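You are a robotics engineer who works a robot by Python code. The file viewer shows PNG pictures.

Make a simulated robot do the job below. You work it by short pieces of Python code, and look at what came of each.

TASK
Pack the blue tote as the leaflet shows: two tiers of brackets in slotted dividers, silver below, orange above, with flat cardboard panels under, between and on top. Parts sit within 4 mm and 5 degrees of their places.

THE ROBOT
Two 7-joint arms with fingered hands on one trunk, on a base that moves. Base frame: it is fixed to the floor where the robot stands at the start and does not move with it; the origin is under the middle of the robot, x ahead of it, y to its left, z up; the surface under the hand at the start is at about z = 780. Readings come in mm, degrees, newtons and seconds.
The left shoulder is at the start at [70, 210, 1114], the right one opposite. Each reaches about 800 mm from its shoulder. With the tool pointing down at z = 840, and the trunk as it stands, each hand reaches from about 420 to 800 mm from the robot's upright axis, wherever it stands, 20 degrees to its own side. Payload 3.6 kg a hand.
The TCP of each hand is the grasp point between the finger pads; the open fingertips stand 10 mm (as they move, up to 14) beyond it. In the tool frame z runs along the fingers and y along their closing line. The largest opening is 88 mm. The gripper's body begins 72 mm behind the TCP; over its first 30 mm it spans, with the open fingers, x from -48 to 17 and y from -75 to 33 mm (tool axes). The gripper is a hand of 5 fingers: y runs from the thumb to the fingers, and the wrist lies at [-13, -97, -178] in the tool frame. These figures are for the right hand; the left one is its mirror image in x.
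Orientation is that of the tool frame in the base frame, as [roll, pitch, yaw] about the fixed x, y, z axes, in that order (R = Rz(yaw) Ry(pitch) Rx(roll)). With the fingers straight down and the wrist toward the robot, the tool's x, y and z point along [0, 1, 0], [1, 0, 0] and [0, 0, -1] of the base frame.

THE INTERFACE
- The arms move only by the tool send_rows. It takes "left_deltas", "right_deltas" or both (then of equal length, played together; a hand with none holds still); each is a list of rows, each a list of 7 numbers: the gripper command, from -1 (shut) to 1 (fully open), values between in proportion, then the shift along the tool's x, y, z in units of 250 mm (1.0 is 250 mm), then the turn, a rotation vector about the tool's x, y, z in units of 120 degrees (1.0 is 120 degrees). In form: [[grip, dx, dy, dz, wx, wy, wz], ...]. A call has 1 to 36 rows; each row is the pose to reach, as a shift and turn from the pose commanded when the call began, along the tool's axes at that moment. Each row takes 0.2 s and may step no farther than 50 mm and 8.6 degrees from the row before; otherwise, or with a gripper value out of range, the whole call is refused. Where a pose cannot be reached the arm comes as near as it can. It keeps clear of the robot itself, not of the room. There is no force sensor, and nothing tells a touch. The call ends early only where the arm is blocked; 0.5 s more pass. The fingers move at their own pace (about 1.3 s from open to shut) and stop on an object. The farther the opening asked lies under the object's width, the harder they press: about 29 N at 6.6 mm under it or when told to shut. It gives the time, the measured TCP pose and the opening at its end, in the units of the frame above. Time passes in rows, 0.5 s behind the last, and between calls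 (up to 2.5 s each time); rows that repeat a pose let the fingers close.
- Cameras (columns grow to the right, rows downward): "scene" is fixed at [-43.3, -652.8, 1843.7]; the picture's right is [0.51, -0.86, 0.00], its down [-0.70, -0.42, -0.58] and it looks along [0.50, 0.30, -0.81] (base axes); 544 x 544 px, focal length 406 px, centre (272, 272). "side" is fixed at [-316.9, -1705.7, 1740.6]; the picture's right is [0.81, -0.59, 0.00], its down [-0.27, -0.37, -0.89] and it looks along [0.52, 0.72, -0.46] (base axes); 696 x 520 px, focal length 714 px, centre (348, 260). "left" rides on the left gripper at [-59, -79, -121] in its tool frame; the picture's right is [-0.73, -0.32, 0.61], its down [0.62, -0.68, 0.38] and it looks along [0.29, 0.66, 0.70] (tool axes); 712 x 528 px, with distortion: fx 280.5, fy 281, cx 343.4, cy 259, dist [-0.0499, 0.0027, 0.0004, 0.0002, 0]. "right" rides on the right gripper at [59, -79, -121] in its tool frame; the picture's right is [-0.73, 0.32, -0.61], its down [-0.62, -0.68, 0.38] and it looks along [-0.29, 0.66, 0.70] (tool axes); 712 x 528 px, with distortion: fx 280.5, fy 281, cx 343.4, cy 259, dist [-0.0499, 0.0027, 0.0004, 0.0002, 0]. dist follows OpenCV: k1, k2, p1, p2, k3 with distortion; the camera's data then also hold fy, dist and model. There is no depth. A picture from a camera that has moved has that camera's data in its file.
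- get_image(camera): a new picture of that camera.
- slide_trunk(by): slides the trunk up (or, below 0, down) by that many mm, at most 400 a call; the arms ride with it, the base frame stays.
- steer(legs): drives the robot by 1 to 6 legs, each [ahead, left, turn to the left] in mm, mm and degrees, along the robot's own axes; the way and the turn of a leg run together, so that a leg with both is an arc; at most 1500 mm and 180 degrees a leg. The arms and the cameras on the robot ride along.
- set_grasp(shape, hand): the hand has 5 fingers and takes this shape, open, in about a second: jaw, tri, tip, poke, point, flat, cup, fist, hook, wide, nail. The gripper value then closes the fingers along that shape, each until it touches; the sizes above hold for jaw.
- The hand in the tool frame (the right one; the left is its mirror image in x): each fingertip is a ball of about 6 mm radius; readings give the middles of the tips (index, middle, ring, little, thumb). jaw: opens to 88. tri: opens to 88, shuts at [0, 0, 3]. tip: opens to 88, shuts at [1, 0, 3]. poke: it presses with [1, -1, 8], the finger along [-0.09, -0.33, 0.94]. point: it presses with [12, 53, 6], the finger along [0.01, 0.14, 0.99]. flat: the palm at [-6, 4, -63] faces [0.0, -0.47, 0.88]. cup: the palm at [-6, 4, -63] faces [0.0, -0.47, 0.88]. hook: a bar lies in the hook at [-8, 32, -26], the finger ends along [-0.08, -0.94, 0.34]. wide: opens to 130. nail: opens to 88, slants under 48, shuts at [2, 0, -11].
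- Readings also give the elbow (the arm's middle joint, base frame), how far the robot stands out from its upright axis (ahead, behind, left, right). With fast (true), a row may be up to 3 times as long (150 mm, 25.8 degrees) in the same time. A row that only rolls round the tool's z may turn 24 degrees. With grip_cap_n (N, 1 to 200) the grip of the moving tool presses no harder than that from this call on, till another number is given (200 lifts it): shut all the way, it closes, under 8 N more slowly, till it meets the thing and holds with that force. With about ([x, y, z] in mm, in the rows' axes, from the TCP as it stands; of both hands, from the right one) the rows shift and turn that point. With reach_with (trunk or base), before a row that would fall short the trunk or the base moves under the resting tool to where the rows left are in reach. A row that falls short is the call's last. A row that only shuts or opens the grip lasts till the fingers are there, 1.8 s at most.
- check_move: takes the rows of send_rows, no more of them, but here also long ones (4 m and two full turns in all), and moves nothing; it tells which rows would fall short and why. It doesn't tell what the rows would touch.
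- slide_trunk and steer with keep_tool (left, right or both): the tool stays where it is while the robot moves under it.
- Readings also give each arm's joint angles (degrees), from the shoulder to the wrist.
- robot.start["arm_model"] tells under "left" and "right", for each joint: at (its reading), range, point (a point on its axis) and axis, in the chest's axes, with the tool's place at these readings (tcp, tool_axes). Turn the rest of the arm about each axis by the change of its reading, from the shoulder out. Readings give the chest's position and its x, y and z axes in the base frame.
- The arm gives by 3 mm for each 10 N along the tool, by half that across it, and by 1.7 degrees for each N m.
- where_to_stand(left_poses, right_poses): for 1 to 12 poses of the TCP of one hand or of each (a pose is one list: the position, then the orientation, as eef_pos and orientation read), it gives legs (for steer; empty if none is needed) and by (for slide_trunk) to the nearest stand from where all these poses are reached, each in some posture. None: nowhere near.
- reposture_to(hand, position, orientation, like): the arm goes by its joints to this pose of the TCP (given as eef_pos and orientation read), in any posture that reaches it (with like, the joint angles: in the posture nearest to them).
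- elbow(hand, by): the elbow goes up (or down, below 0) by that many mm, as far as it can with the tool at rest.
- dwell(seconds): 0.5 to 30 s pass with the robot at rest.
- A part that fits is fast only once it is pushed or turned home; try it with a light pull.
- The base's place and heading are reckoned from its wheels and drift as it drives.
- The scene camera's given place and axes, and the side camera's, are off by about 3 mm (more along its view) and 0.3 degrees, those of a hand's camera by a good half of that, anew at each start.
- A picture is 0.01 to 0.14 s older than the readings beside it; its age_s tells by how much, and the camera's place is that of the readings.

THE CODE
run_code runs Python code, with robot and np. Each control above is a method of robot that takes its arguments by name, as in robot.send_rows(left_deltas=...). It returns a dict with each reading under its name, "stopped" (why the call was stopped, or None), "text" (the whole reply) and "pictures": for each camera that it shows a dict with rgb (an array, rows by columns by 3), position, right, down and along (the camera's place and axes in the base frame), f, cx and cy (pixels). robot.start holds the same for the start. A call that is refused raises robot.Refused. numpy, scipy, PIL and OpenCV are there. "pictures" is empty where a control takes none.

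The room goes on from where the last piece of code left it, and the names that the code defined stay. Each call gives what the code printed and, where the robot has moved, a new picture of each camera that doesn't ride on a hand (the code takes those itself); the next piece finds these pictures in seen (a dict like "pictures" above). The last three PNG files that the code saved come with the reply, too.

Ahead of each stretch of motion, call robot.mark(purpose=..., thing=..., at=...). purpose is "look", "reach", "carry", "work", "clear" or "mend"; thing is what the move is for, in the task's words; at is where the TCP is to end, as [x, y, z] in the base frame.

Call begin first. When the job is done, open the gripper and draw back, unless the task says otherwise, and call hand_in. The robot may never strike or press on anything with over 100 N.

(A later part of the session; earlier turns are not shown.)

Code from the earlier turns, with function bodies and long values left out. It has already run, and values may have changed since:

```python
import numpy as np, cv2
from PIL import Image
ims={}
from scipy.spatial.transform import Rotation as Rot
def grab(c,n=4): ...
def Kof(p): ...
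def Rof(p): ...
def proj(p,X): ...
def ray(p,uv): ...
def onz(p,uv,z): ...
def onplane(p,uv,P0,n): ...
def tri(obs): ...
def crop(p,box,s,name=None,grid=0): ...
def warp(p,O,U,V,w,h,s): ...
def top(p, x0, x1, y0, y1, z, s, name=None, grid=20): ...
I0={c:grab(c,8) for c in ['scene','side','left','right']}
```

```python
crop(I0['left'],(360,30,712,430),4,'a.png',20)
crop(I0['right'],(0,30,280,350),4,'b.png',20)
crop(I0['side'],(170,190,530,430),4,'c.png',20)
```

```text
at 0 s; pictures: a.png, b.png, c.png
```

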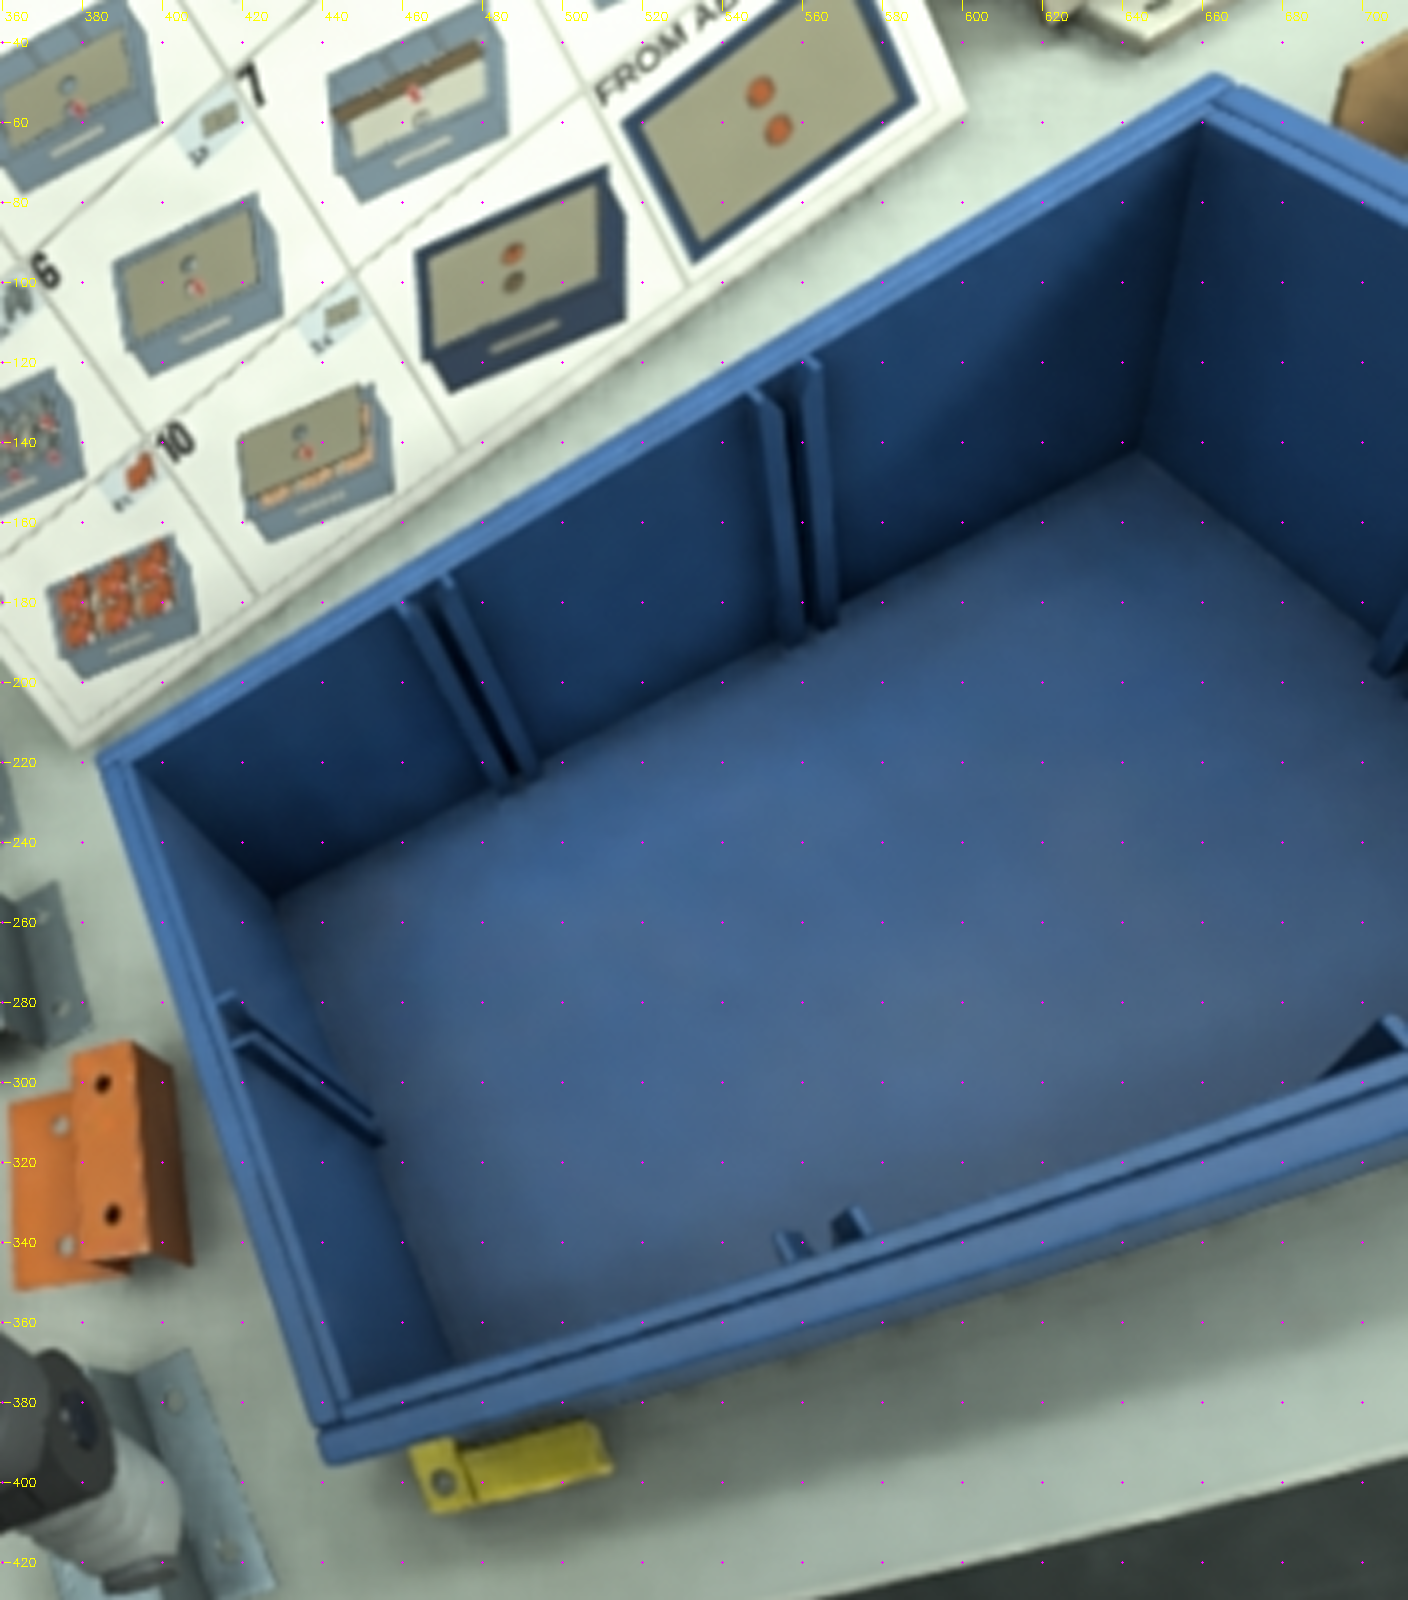

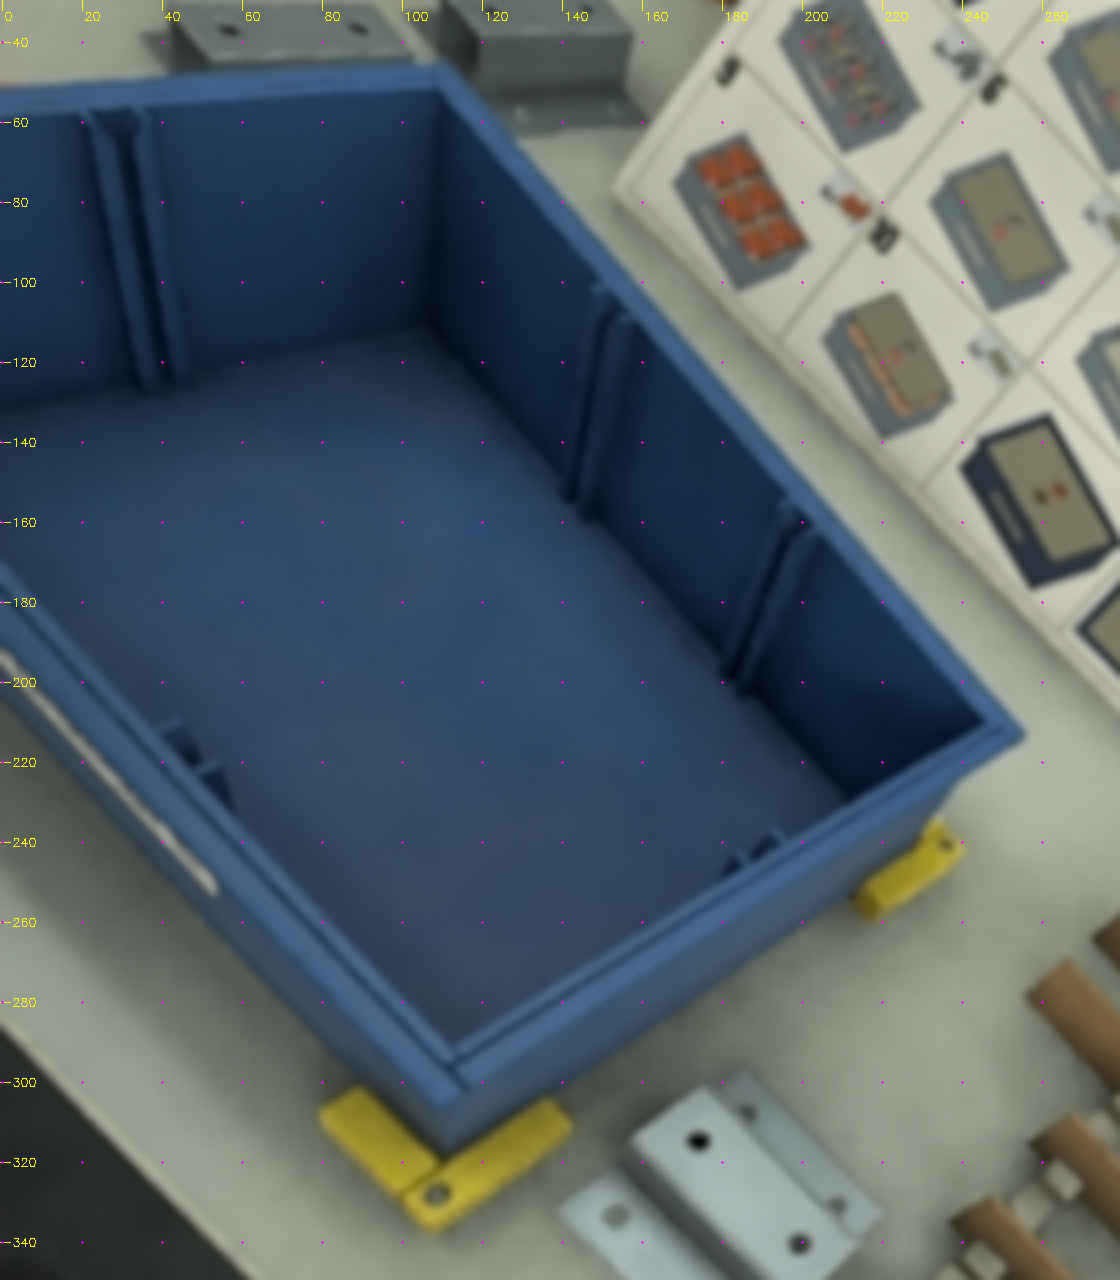

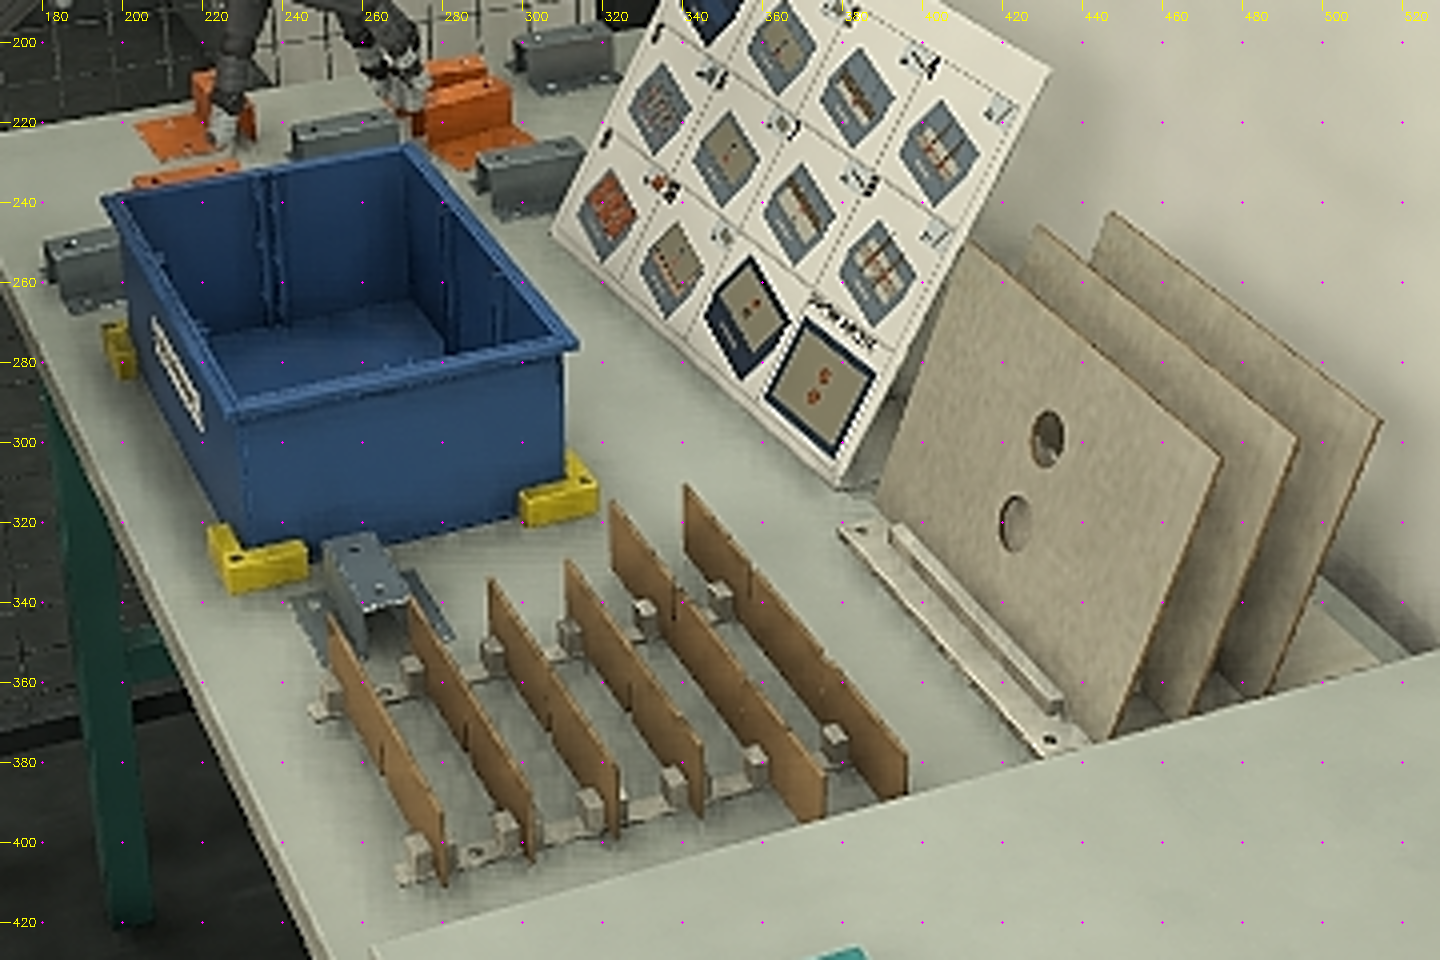

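```python
def C(box,s):
    return lambda X,Y: np.array([X/s+box[0]-.5,Y/s+box[1]-.5])
cl=C((360,30),4); cr=C((0,30),4); cs=C((170,190),4)
L,R,S,SD=I0['left'],I0['right'],I0['scene'],I0['side']
np.set_printoptions(precision=1,suppress=True,linewidth=150)
print('FLo',tri([(L,cl(97,758)),(R,cr(442,63))]),tri([(L,cl(97,758)),(R,cr(442,63)),(SD,cs(410,143))]))
print('FLi',tri([(L,cl(133,765)),(R,cr(438,88))]))
print('FRo',tri([(L,cl(1215,72)),(R,cr(1025,733))]),tri([(L,cl(1215,72)),(R,cr(1025,733)),(SD,cs(578,342))]))
print('FRi',tri([(L,cl(1203,118)),(R,cr(985,722))]))
print('FLfloor',tri([(L,cl(275,897)),(R,cr(428,324))]))
print('leaf BL',tri([(L,cl(75,748)),(R,cr(613,188))]))
print('leaf BR',tri([(L,cl(968,108)),(R,C((140,0),5)(793,1128))]))
for z in [884,886,888,890]:
    print(z,onz(L,cl(352,1398),z),onz(R,cr(453,1045),z))
crop(S,(270,215,500,450),6,'a.png',20)
crop(R,(130,220,430,500),5,'b.png',20)
crop(S,(80,140,270,310),8,'c.png',20)
```

```text
FLo (array([586.7, -87.7, 911.1]), [array([0.6, 0.8]), array([ 0.6, -0.7])]) (array([589.6, -85.9, 904.2]), [array([1.2, 2.9]), array([0.9, 2.2]), array([ 0.7, -1.9])])
FLi (array([576.8, -95.5, 909.2]), [array([0.3, 0.3]), array([ 0.2, -0.3])])
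FRo (array([ 520.8, -395.7,  909.5]), [array([0., 0.]), array([ 0., -0.])]) (array([ 524.1, -398.7,  901.9]), [array([-1.9,  3.9]), array([0.8, 2.5]), array([ 0.3, -1.8])])
FRi (array([ 512.3, -382.6,  910.3]), [array([0.1, 0.1]), array([ 0.1, -0.1])])
FLfloor (array([574.5, -97.9, 800.3]), [array([0.4, 0.6]), array([ 0.5, -0.4])])
leaf BL (array([712.3, -66.6, 796.9]), [array([0.3, 0.3]), array([ 0.3, -0.3])])
leaf BR (array([ 659. , -472.7,  797.9]), [array([-0.3, -0.5]), array([-0.2,  0.3])])
884 [392.4 -45.3 884. ] [ 328.3 -337.2  884. ]
886 [391.9 -45.9 886. ] [ 327.8 -337.6  886. ]
888 [391.5 -46.4 888. ] [ 327.3 -338.   888. ]
890 [391.1 -46.9 890. ] [ 326.8 -338.4  890. ]
at 0 s; pictures: a.png, b.png, c.png
```

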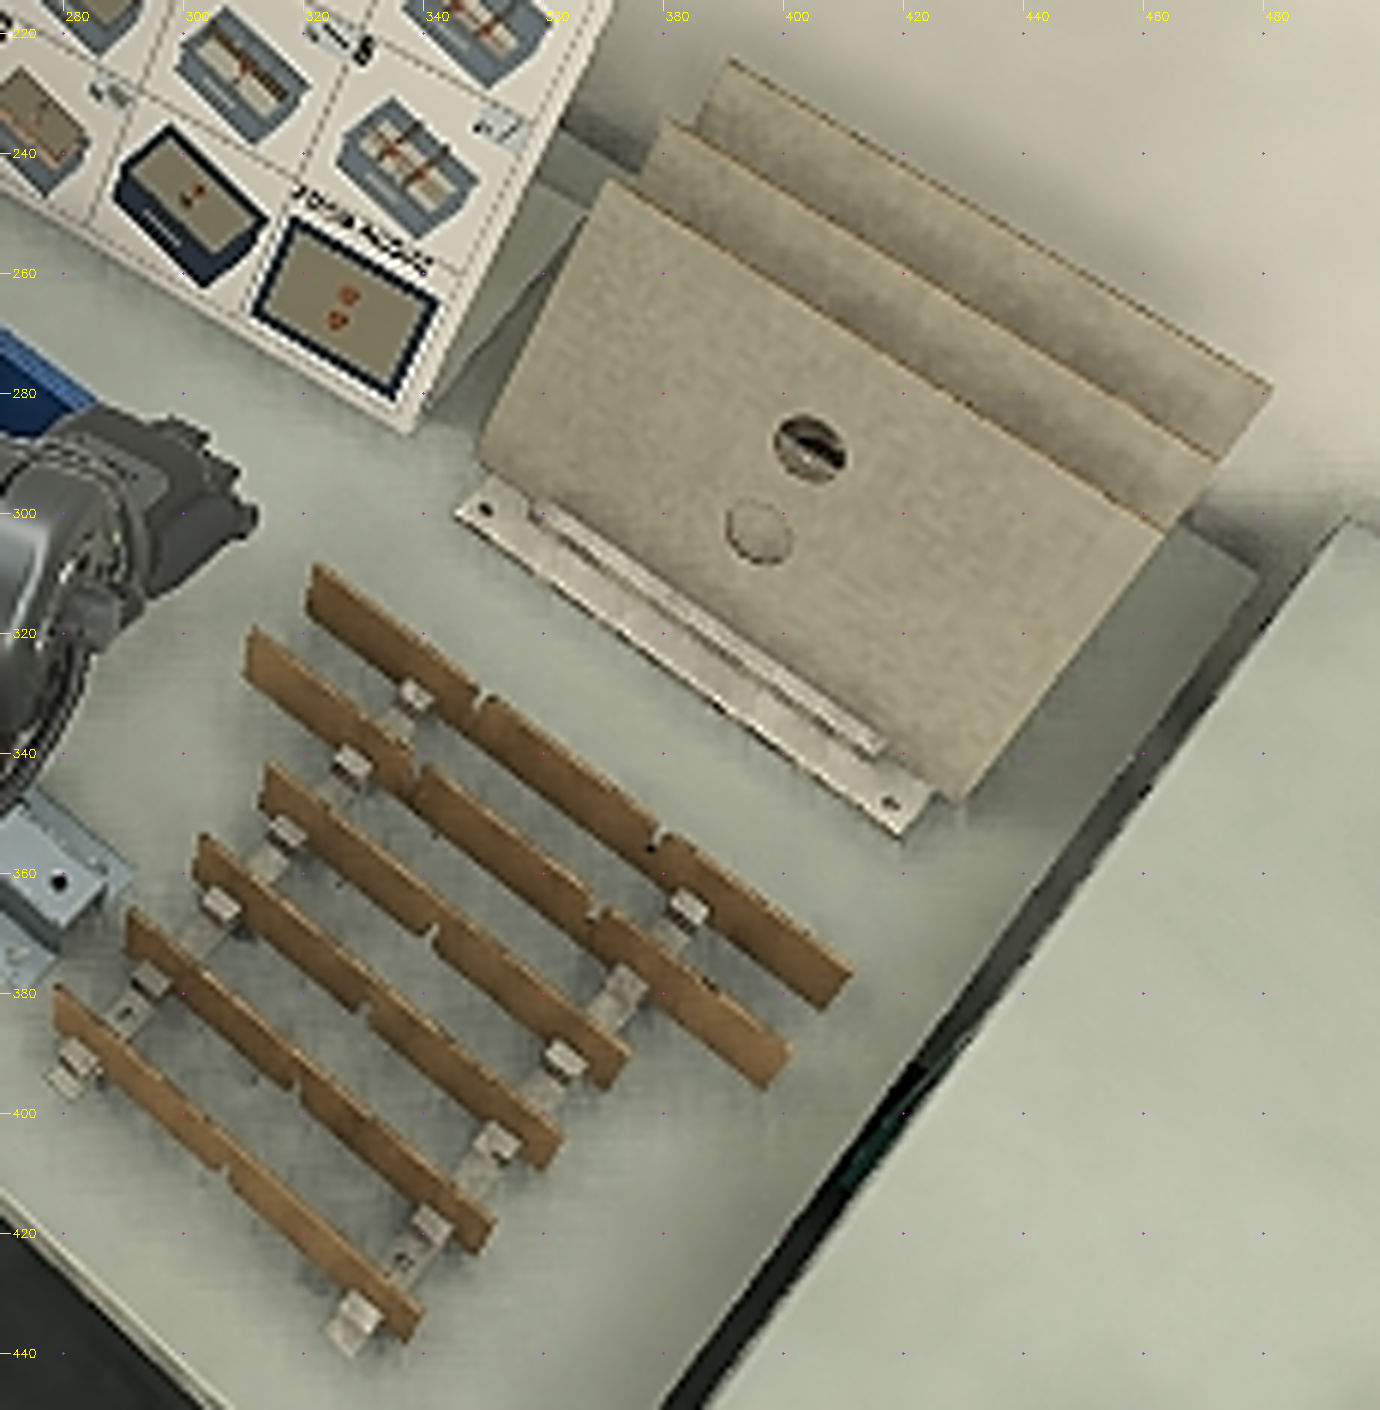

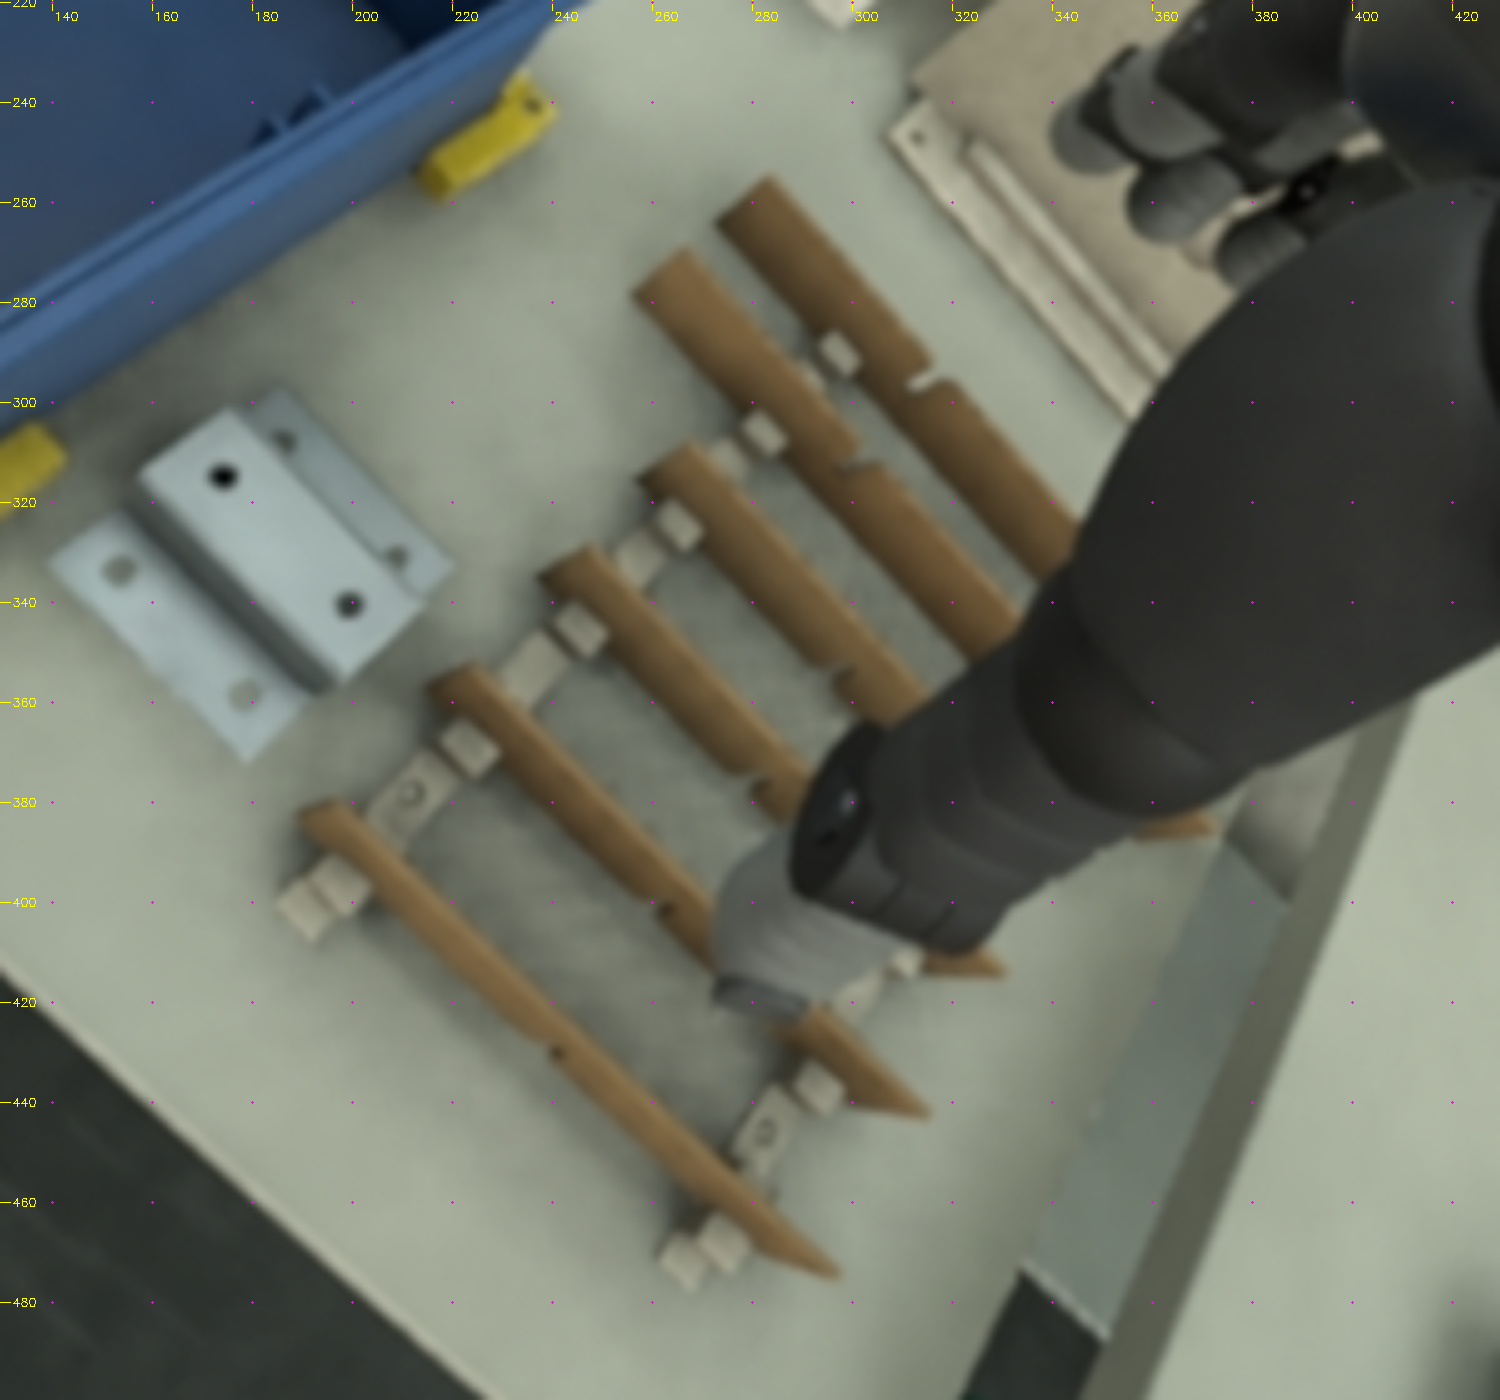

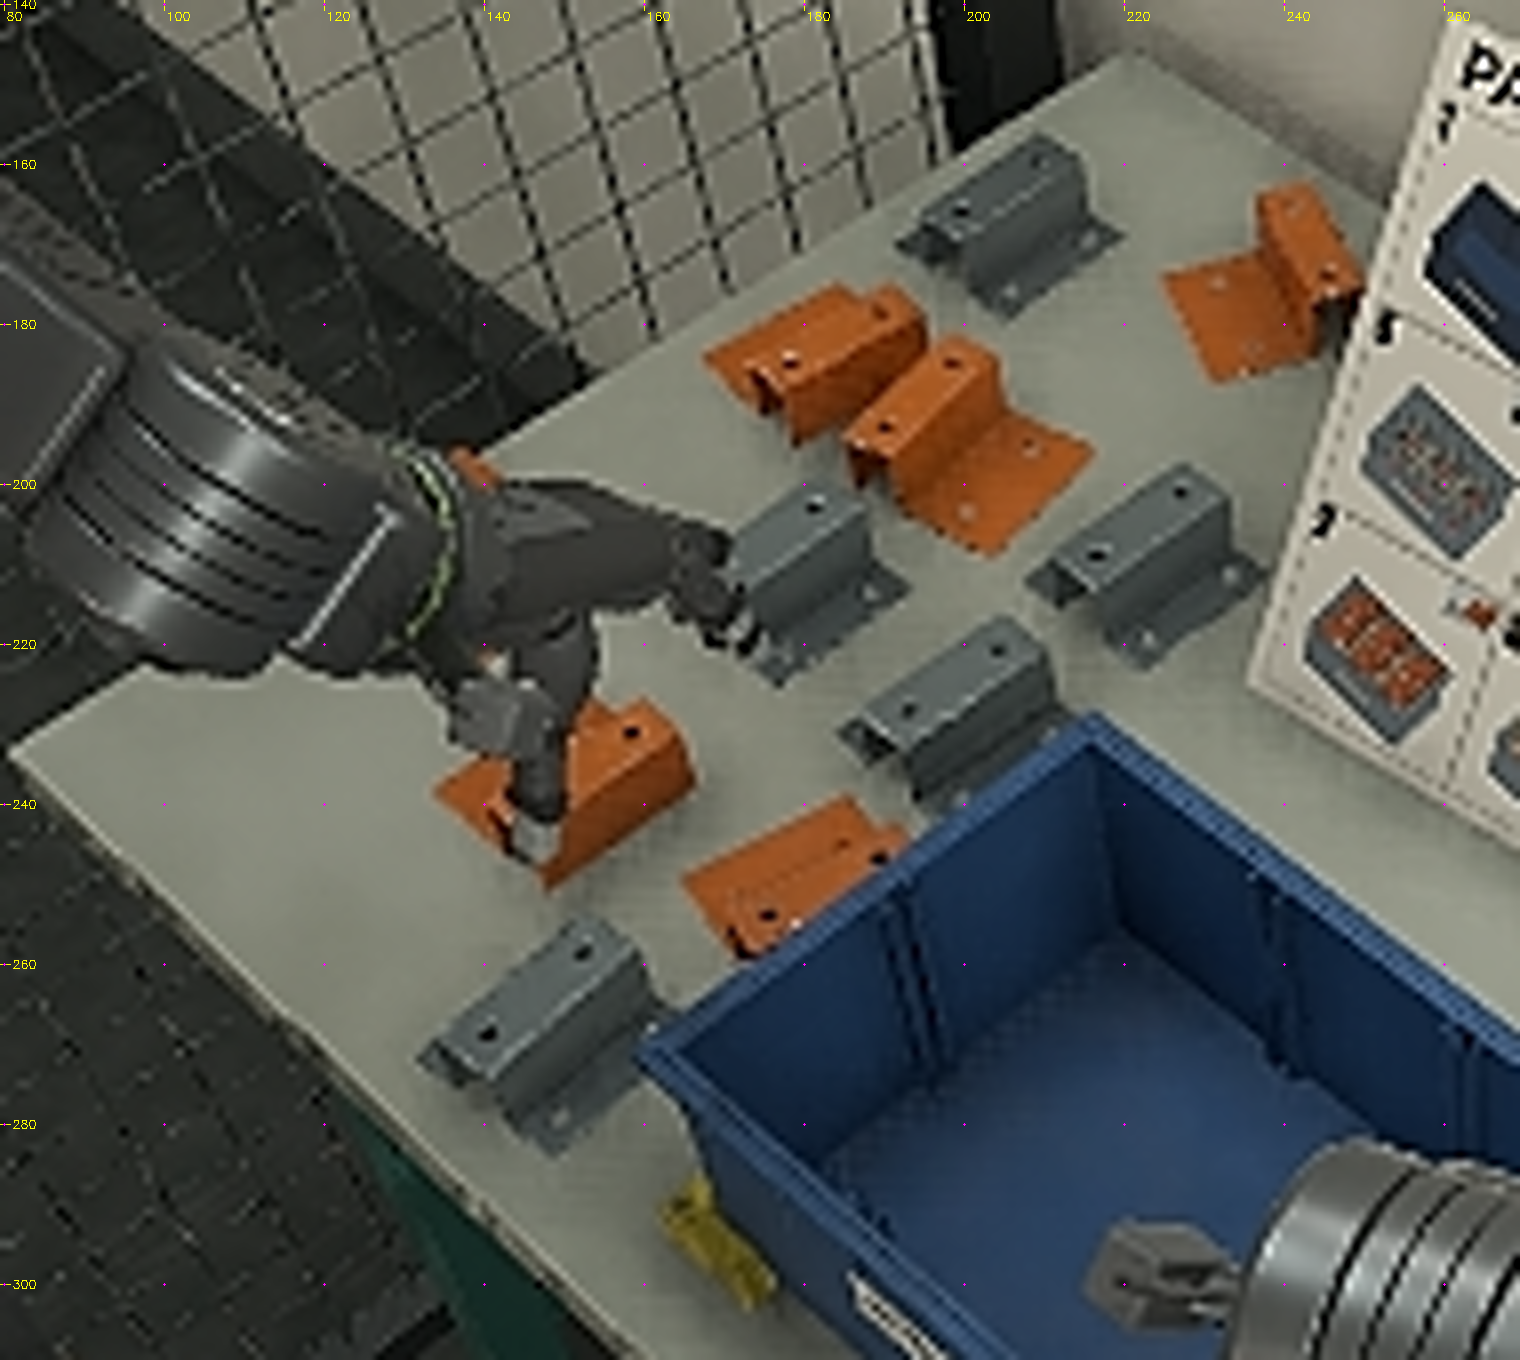

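```python
crop(L,(245,170,445,490),5,'a.png',20)
crop(R,(0,0,220,80),7,'b.png',20)
crop(SD,(150,185,340,290),8,'c.png',20)
```

```text
at 0 s; pictures: a.png, b.png, c.png
```

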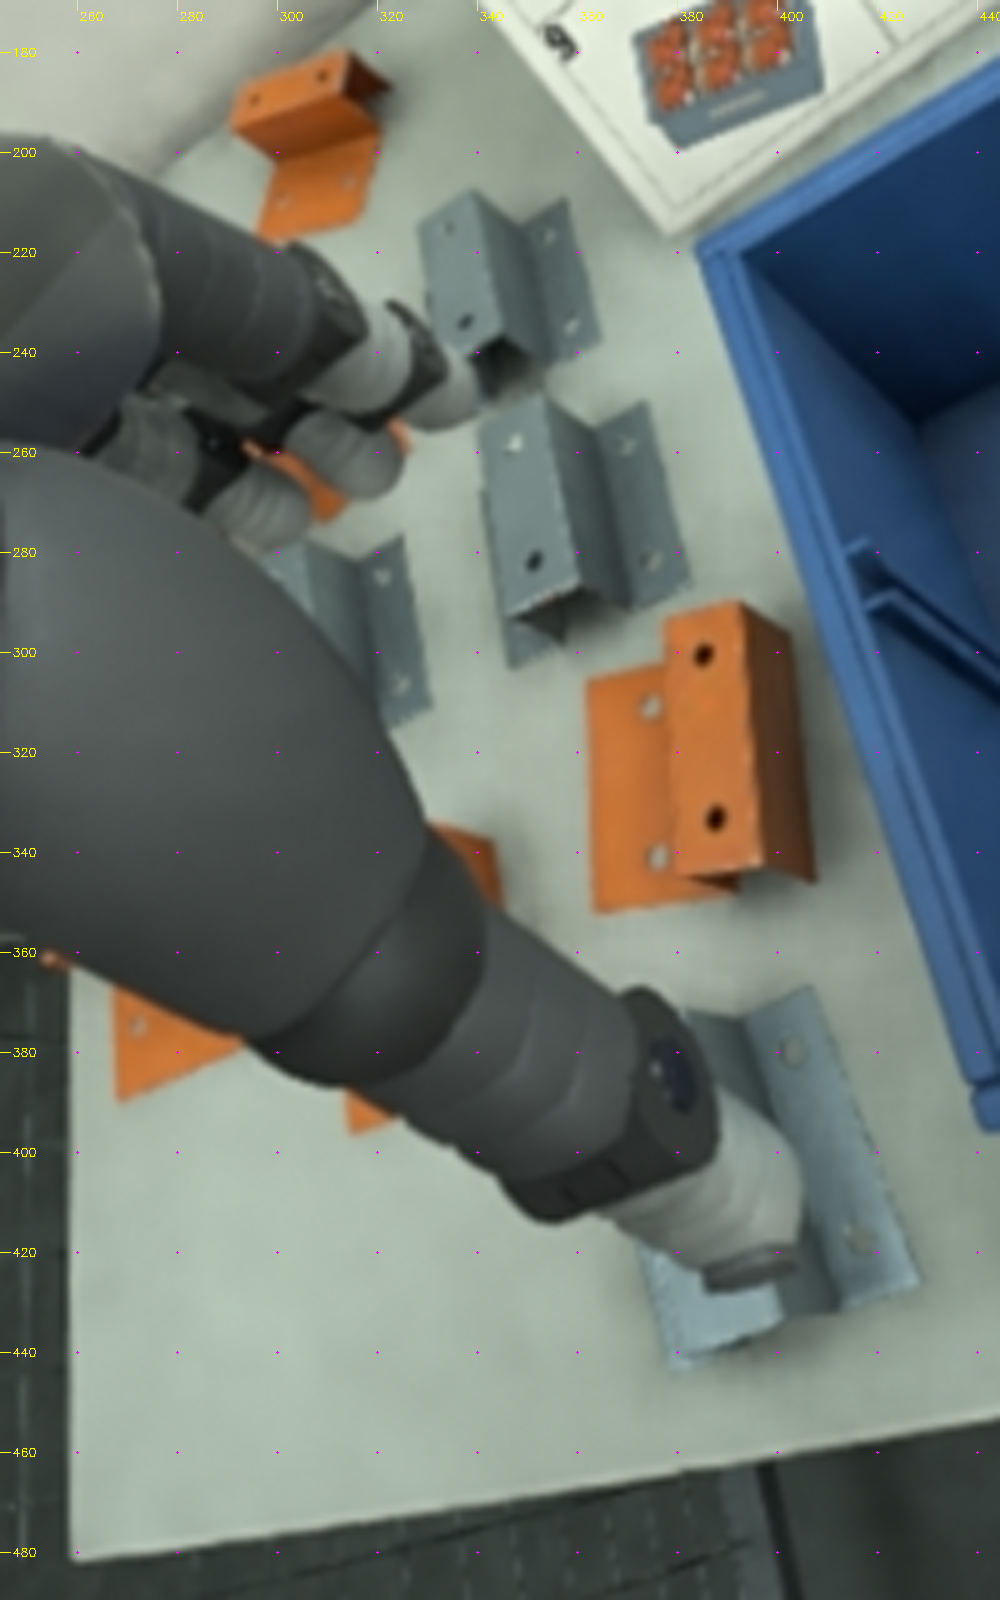

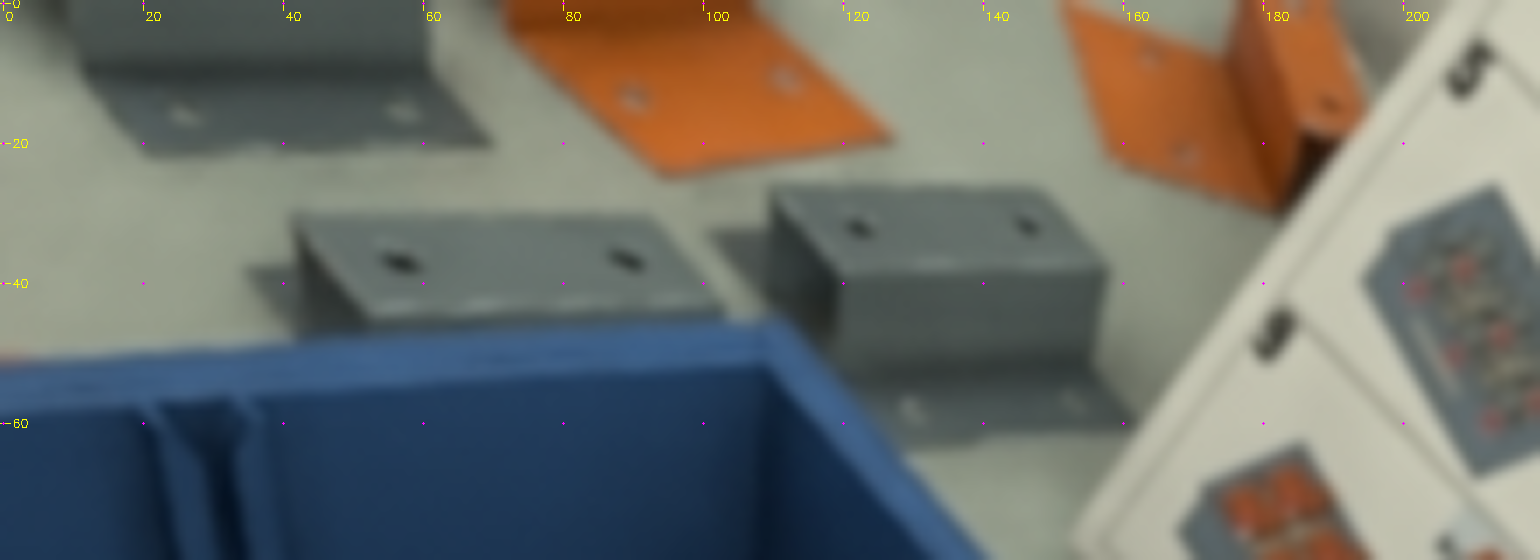

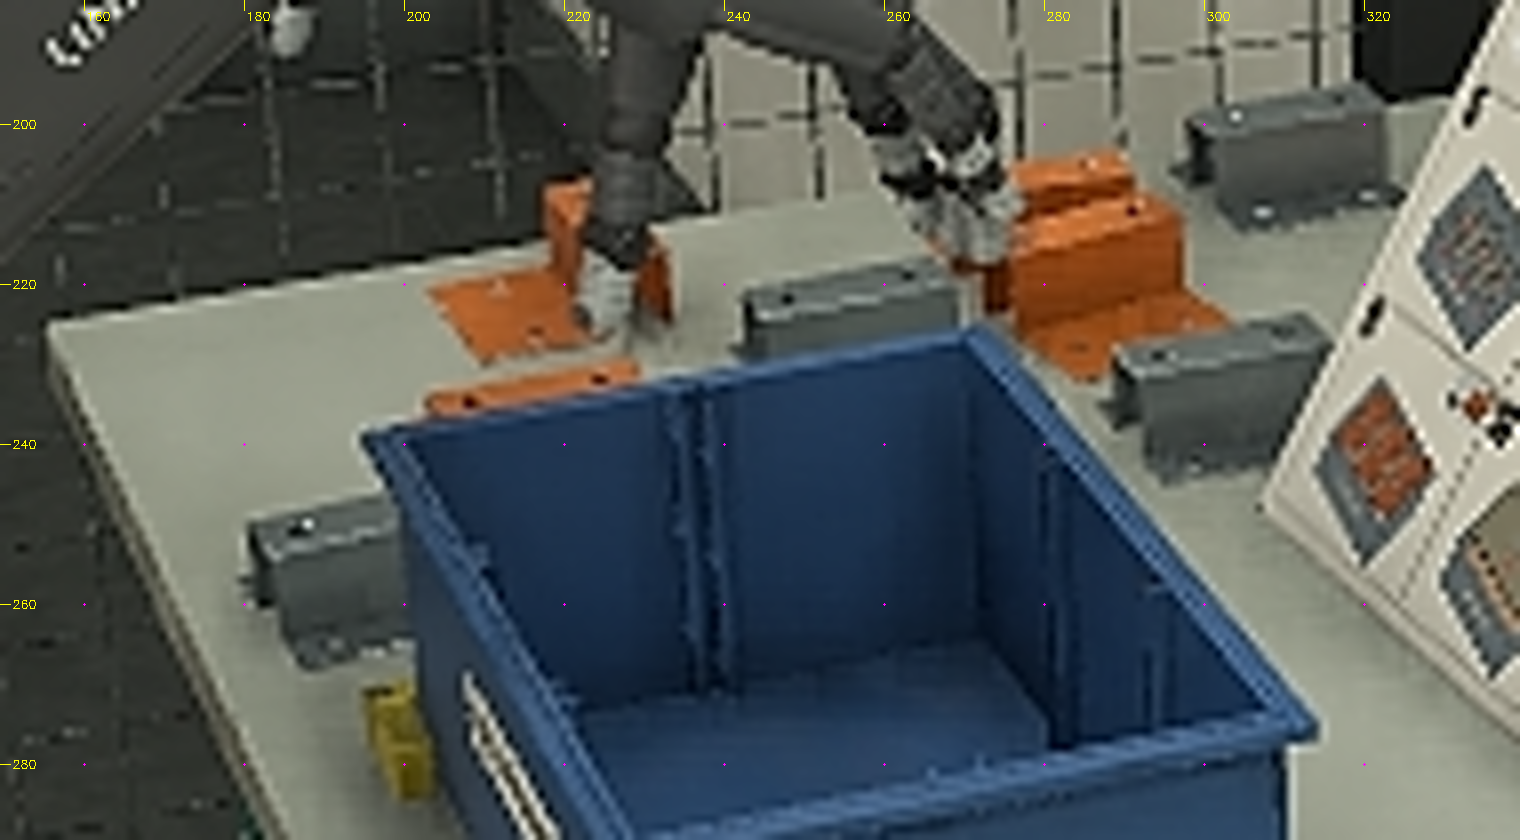

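```python
from scipy.optimize import least_squares
sa=C((270,215),6); sb=C((80,140),8); sc_=C((225,135),8)
da=C((170,190),4); db=C((150,185),8)
ra=C((130,220),5); rb=C((140,0),5); rc=C((0,0),7); rd=C((0,30),4)
la=C((360,30),4); lb=C((245,170),5); lc=C((260,0),4)
OBS={
'p1TL':[('S',sa(607,176)),('R',rb(1170,908))],
'p1TR':[('S',sa(1166,530)),('D',da(1222,458))],
'p2TL':[('S',sa(666,117)),('D',da(1036,224)),('R',rb(1214,872))],
'p2TR':[('S',sa(1219,460)),('D',da(1298,437))],
'p3TL':[('S',sa(729,59)),('D',da(1112,211)),('R',rb(1260,838))],
'p3TR':[('S',sa(1274,387)),('D',da(1383,420))],
'hU':[('S',sa(810,449)),('D',da(1047,439))],
'hL':[('S',sa(758,533)),('D',da(1015,523))],
'prL':[('S',sa(486,510)),('D',da(861,530)),('R',ra(918,137))],
'prR':[('S',sa(891,803)),('D',da(1050,740))],
'l2L':[('S',sa(316,563)),('D',da(686,483)),('R',ra(770,176))],
'l2R':[('S',sa(854,971)),('D',da(907,753))],
'l1L':[('S',sa(254,624)),('D',da(612,499)),('R',ra(686,246))],
'l1R':[('S',sa(793,1050)),('D',da(825,772))],
's4L':[('S',sa(268,760)),('D',da(568,559)),('R',ra(690,441))],
's4R':[('S',sa(631,1050)),('D',da(701,745)),('R',ra(1217,827))],
's3L':[('S',sa(202,832)),('D',da(491,577)),('R',ra(591,546))],
's3R':[('S',sa(567,1132)),('D',da(617,765)),('R',ra(1007,971))],
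's2L':[('S',sa(129,906)),('D',da(412,596)),('R',ra(470,662))],
's2R':[('S',sa(497,1218)),('R',ra(932,1113))],
's1L':[('S',sa(56,984)),('D',da(331,614)),('R',ra(333,800))],
's1R':[('S',sa(425,1310)),('D',da(441,815)),('R',ra(843,1274))],
'drL':[('S',sa(127,1013)),('R',ra(411,794)),('D',da(385,692))],
'drR':[('S',sa(404,1259)),('R',ra(765,1133)),('D',da(476,853))],
'SFr':[('S',sa(59,882)),('R',ra(349,605))],
'SFl':[('D',da(354,549)),('R',ra(223,477))],
'lfBR':[('S',sa(408,435)),('D',da(838,488)),('R',rb(793,1128)),('L',la(968,108))],
'lfBL':[('S',sb(1246,686)),('D',db(1264,512)),('R',rb(65,385)),('L',lb(668,236))],
'lfTR':[('S',sc_(1238,521)),('D',da(1052,70)),('R',rb(1311,634))],
'lfTL':[('S',sc_(291,53)),('L',lc(42,330))],
'dot1':[('S',sc_(825,1033)),('D',da(825,376)),('R',rb(777,952)),('L',lc(1160,211))],
'dot2':[('S',sc_(810,1068)),('D',da(814,396)),('R',rb(752,976)),('L',lc(1178,250))],
'SAn':[('S',sb(488,1033)),('D',db(299,529))],
'O1n':[('S',sb(768,915)),('L',lb(716,818)),('D',db(471,402))],
'O1f':[('S',sb(879,858)),('L',lb(703,655)),('D',db(599,379))],
'SBn':[('S',sb(909,710)),('L',lb(534,560)),('R',rc(401,263)),('D',db(787,299))],
'SBf':[('S',sb(998,650)),('L',lb(513,442)),('R',rc(627,260)),('D',db(905,276))],
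'SCn':[('S',sb(1097,555)),('L',lb(465,321)),('R',rc(860,228)),('D',db(1163,356))],
'SCf':[('S',sb(1181,492)),('L',lb(448,228)),('R',rc(1029,226)),('D',db(1281,333))],
'SEn':[('S',sb(961,211)),('D',db(1233,118))],
'SEf':[('S',sb(1036,161)),('D',db(1340,99))],
'O3f':[('S',sb(953,364)),('D',db(1133,211))],
'O6r':[('S',sb(1328,275)),('L',lb(322,76)),('R',rc(1328,104))],
'O6l':[('S',sb(1292,208)),('L',lb(255,100))],
'O3c1':[('S',sb(990,558)),('R',rc(667,181))],
'O3c2':[('S',sb(1096,452)),('R',rc(895,142))],
'SDh1':[('S',sb(782,660)),('R',rc(184,113)),('L',lb(402,684))],
'SDh2':[('S',sb(868,594)),('R',rc(402,110)),('L',lb(382,575))],
'FLo':[('S',sb(1092,710)),('L',la(97,758)),('R',rd(442,63)),('D',db(975,326))],
'FLi':[('S',sb(1093,742)),('L',la(133,765)),('R',rd(438,88))],
'NLi':[('S',sb(678,1050)),('L',la(352,1398))],
'FRo':[('L',la(1215,72)),('R',rd(1025,733)),('D',db(1318,722))],
'FRi':[('L',la(1203,118)),('R',rd(985,722)),('D',db(1268,710))],
'NRi':[('R',rd(453,1045)),('D',da(240,398))],
'FLf':[('S',sb(1117,932)),('L',la(275,897)),('R',rd(428,324)),('D',db(976,640))],
'tabNL':[('S',sb(5,755)),('L',lb(72,1560)),('D',db(47,326))],
'yNL':[('S',sb(686,1213)),('L',la(443,1481)),('D',db(378,694))],
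'yNR':[('R',rd(437,1194)),('D',da(236,558))],
'yFR':[('R',rd(946,844)),('D',da(581,480))],
}
CAM={'S':S,'D':SD,'L':L,'R':R}
def adj(p,d):
    q=dict(p); Rm=Rof(p); Rn=Rot.from_rotvec(np.radians(d[3:6])).as_matrix()@Rm
    q['position']=p['position']+np.array(d[:3])@Rm
    q['right'],q['down'],q['along']=Rn
    return q
names=list(OBS); keys='SDLR'
X0=np.array([tri([(CAM[c],uv) for c,uv in OBS[n]])[0] for n in names])
sig={'S':[3,3,5,.3,.3,.3],'D':[3,3,5,.3,.3,.3],'L':[1.7,1.7,2.5,.17,.17,.17],'R':[1.7,1.7,2.5,.17,.17,.17]}
def res(v):
    cams={k:adj(CAM[k],v[6*i:6*i+6]) for i,k in enumerate(keys)}; X=v[24:].reshape(-1,3); r=[]
    for i,k in enumerate(keys): r+=list(v[6*i:6*i+6]/sig[k])
    for n,x in zip(names,X):
        for c,uv in OBS[n]: r+=list((proj(cams[c],x)-uv)/0.4)
    return np.array(r)
sol=least_squares(res,np.r_[np.zeros(24),X0.ravel()],loss='soft_l1')
np.set_printoptions(precision=2)
DEL={k:sol.x[6*i:6*i+6] for i,k in enumerate(keys)}; print(DEL)
np.set_printoptions(precision=1)
PT=dict(zip(names,sol.x[24:].reshape(-1,3)))
cams={k:adj(CAM[k],DEL[k]) for k in keys}
for n in names: print(n,PT[n],[c+str(np.round(np.linalg.norm(proj(cams[c],PT[n])-uv),1)) for c,uv in OBS[n]])
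```

```text
{'S': array([ 0.56, -1.35, -0.21, -0.13, -0.53, -0.15]), 'D': array([-0.81, -1.19,  1.3 , -0.13, -0.16, -0.18]), 'L': array([0.12, 1.35, 2.89, 0.34, 0.31, 0.36]), 'R': array([ 1.69,  0.67, -0.32,  0.04,  0.  , -0.15])}
p1TL [ 732.4 -524.9  963.8] ['S0.3', 'R0.2']
p1TR [ 671.1 -804.3  963.3] ['S0.2', 'D0.2']
p2TL [ 779.3 -535.4  963.9] ['S0.3', 'D0.1', 'R0.2']
p2TR [ 717.7 -814.4  964.7] ['S0.1', 'D0.1']
p3TL [ 830.9 -548.4  963.6] ['S0.1', 'D0.0', 'R0.1']
p3TR [ 771.6 -826.   962.1] ['S0.0', 'D0.0']
hU [ 679.4 -660.9  904.1] ['S0.0', 'D0.0']
hL [ 661.7 -656.5  851.1] ['S0.1', 'D0.1']
prL [ 648.6 -531.5  787.9] ['S0.2', 'D0.0', 'R0.2']
prR [ 597.3 -763.5  787. ] ['S0.0', 'D0.0']
l2L [ 550.3 -479.6  831.3] ['S0.3', 'D0.5', 'R0.3']
l2R [ 486.3 -771.   831.1] ['S0.2', 'D0.1']
l1L [ 503.7 -469.2  832.1] ['S0.3', 'D0.1', 'R0.2']
l1R [ 439.3 -760.3  832.9] ['S0.4', 'D0.3']
s4L [ 446.1 -507.1  830.4] ['S0.3', 'D0.3', 'R0.1']
s4R [ 404.9 -701.   831.1] ['S0.4', 'D0.8', 'R28.1']
s3L [ 398.6 -497.9  831.4] ['S0.3', 'D0.3', 'R0.2']
s3R [ 356.9 -690.   831.3] ['S0.5', 'D0.1', 'R0.2']
s2L [ 351.9 -486.6  830.5] ['S0.3', 'D0.4', 'R0.1']
s2R [ 309.9 -680.2  832. ] ['S0.1', 'R0.0']
s1L [ 304.7 -476.3  831.1] ['S0.2', 'D0.5', 'R0.1']
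s1R [ 262.7 -670.6  830.6] ['S0.2', 'D0.7', 'R0.4']
drL [ 323.7 -501.4  784.1] ['S0.5', 'R0.2', 'D0.0']
drR [ 290.2 -654.7  782.9] ['S0.5', 'R0.1', 'D0.2']
SFr [ 350.8 -451.2  817.4] ['S0.0', 'R0.0']
SFl [ 361.9 -402.3  815.4] ['D0.0', 'R0.0']
lfBR [ 673.  -477.2  783.3] ['S0.2', 'D0.1', 'R0.5', 'L0.1']
lfBL [727.  -57.6 782.1] ['S0.3', 'D0.4', 'R0.6', 'L0.2']
lfTR [ 822.4 -496.1 1043.9] ['S0.1', 'D0.2', 'R0.1']
lfTL [ 873.2  -78.2 1046.2] ['S0.1', 'L0.1']
dot1 [ 705.3 -421.2  829.7] ['S0.0', 'D0.0', 'R0.2', 'L0.1']
dot2 [ 697.3 -419.8  816.1] ['S0.3', 'D0.2', 'R0.1', 'L0.0']
SAn [397.9  77.4 816.1] ['S0.2', 'D0.2']
O1n [469.2  -6.2 879.2] ['S4.2', 'L0.3', 'D11.9']
O1f [503.2 -24.7 885.9] ['S6.1', 'L0.3', 'D9.5']
SBn [613.4  35.8 819.1] ['S0.5', 'L0.3', 'R0.5', 'D17.7']
SBf [661.6  23.8 819.4] ['S0.1', 'L0.3', 'R0.6', 'D18.4']
SCn [734.   23.4 814. ] ['S0.1', 'L0.2', 'R0.1', 'D0.3']
SCf [781.6  11.4 816.1] ['S0.4', 'L0.2', 'R0.3', 'D0.2']
SEn [889.6 212.8 812.8] ['S0.0', 'D0.0']
SEf [938.2 203.5 812.9] ['S0.0', 'D0.0']
O3f [801.1 151.6 813.4] ['S0.1', 'D0.1']
O6r [937.2  34.4 816.7] ['S0.2', 'L0.0', 'R0.1']
O6l [970.8  75.6 815. ] ['S0.1', 'L0.0']
O3c1 [737.7  89.2 775.1] ['S0.4', 'R0.1']
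O3c2 [816.3  87.2 776.8] ['S0.1', 'R0.0']
SDh1 [634.4 125.1 783.7] ['S0.4', 'R0.2', 'L0.0']
SDh2 [685.7 118.  782.2] ['S0.2', 'R0.2', 'L0.3']
FLo [594.2 -82.2 903.9] ['S0.8', 'L0.1', 'R0.1', 'D0.4']
FLi [583.9 -90.5 902.3] ['S0.3', 'L0.8', 'R0.5']
NLi [387.5 -49.2 905.9] ['S0.1', 'L0.0']
FRo [ 528.6 -397.   901.3] ['L0.0', 'R0.2', 'D0.4']
FRi [ 519.6 -383.5  902.5] ['L0.1', 'R0.2', 'D0.2']
NRi [ 323.9 -342.3  904.5] ['R0.1', 'D0.3']
FLf [581.4 -92.5 790.6] ['S0.6', 'L0.2', 'R0.4', 'D1.5']
tabNL [419.4 379.7 781.1] ['S0.1', 'L0.2', 'D1.0']
yNL [378.1 -32.7 801.6] ['S0.5', 'L0.2', 'D0.7']
yNR [ 308.3 -351.   802.6] ['R0.0', 'D0.1']
yFR [ 528.5 -398.7  803.1] ['R0.3', 'D0.4']
at 0 s; pictures: none, as the robot has not moved
```

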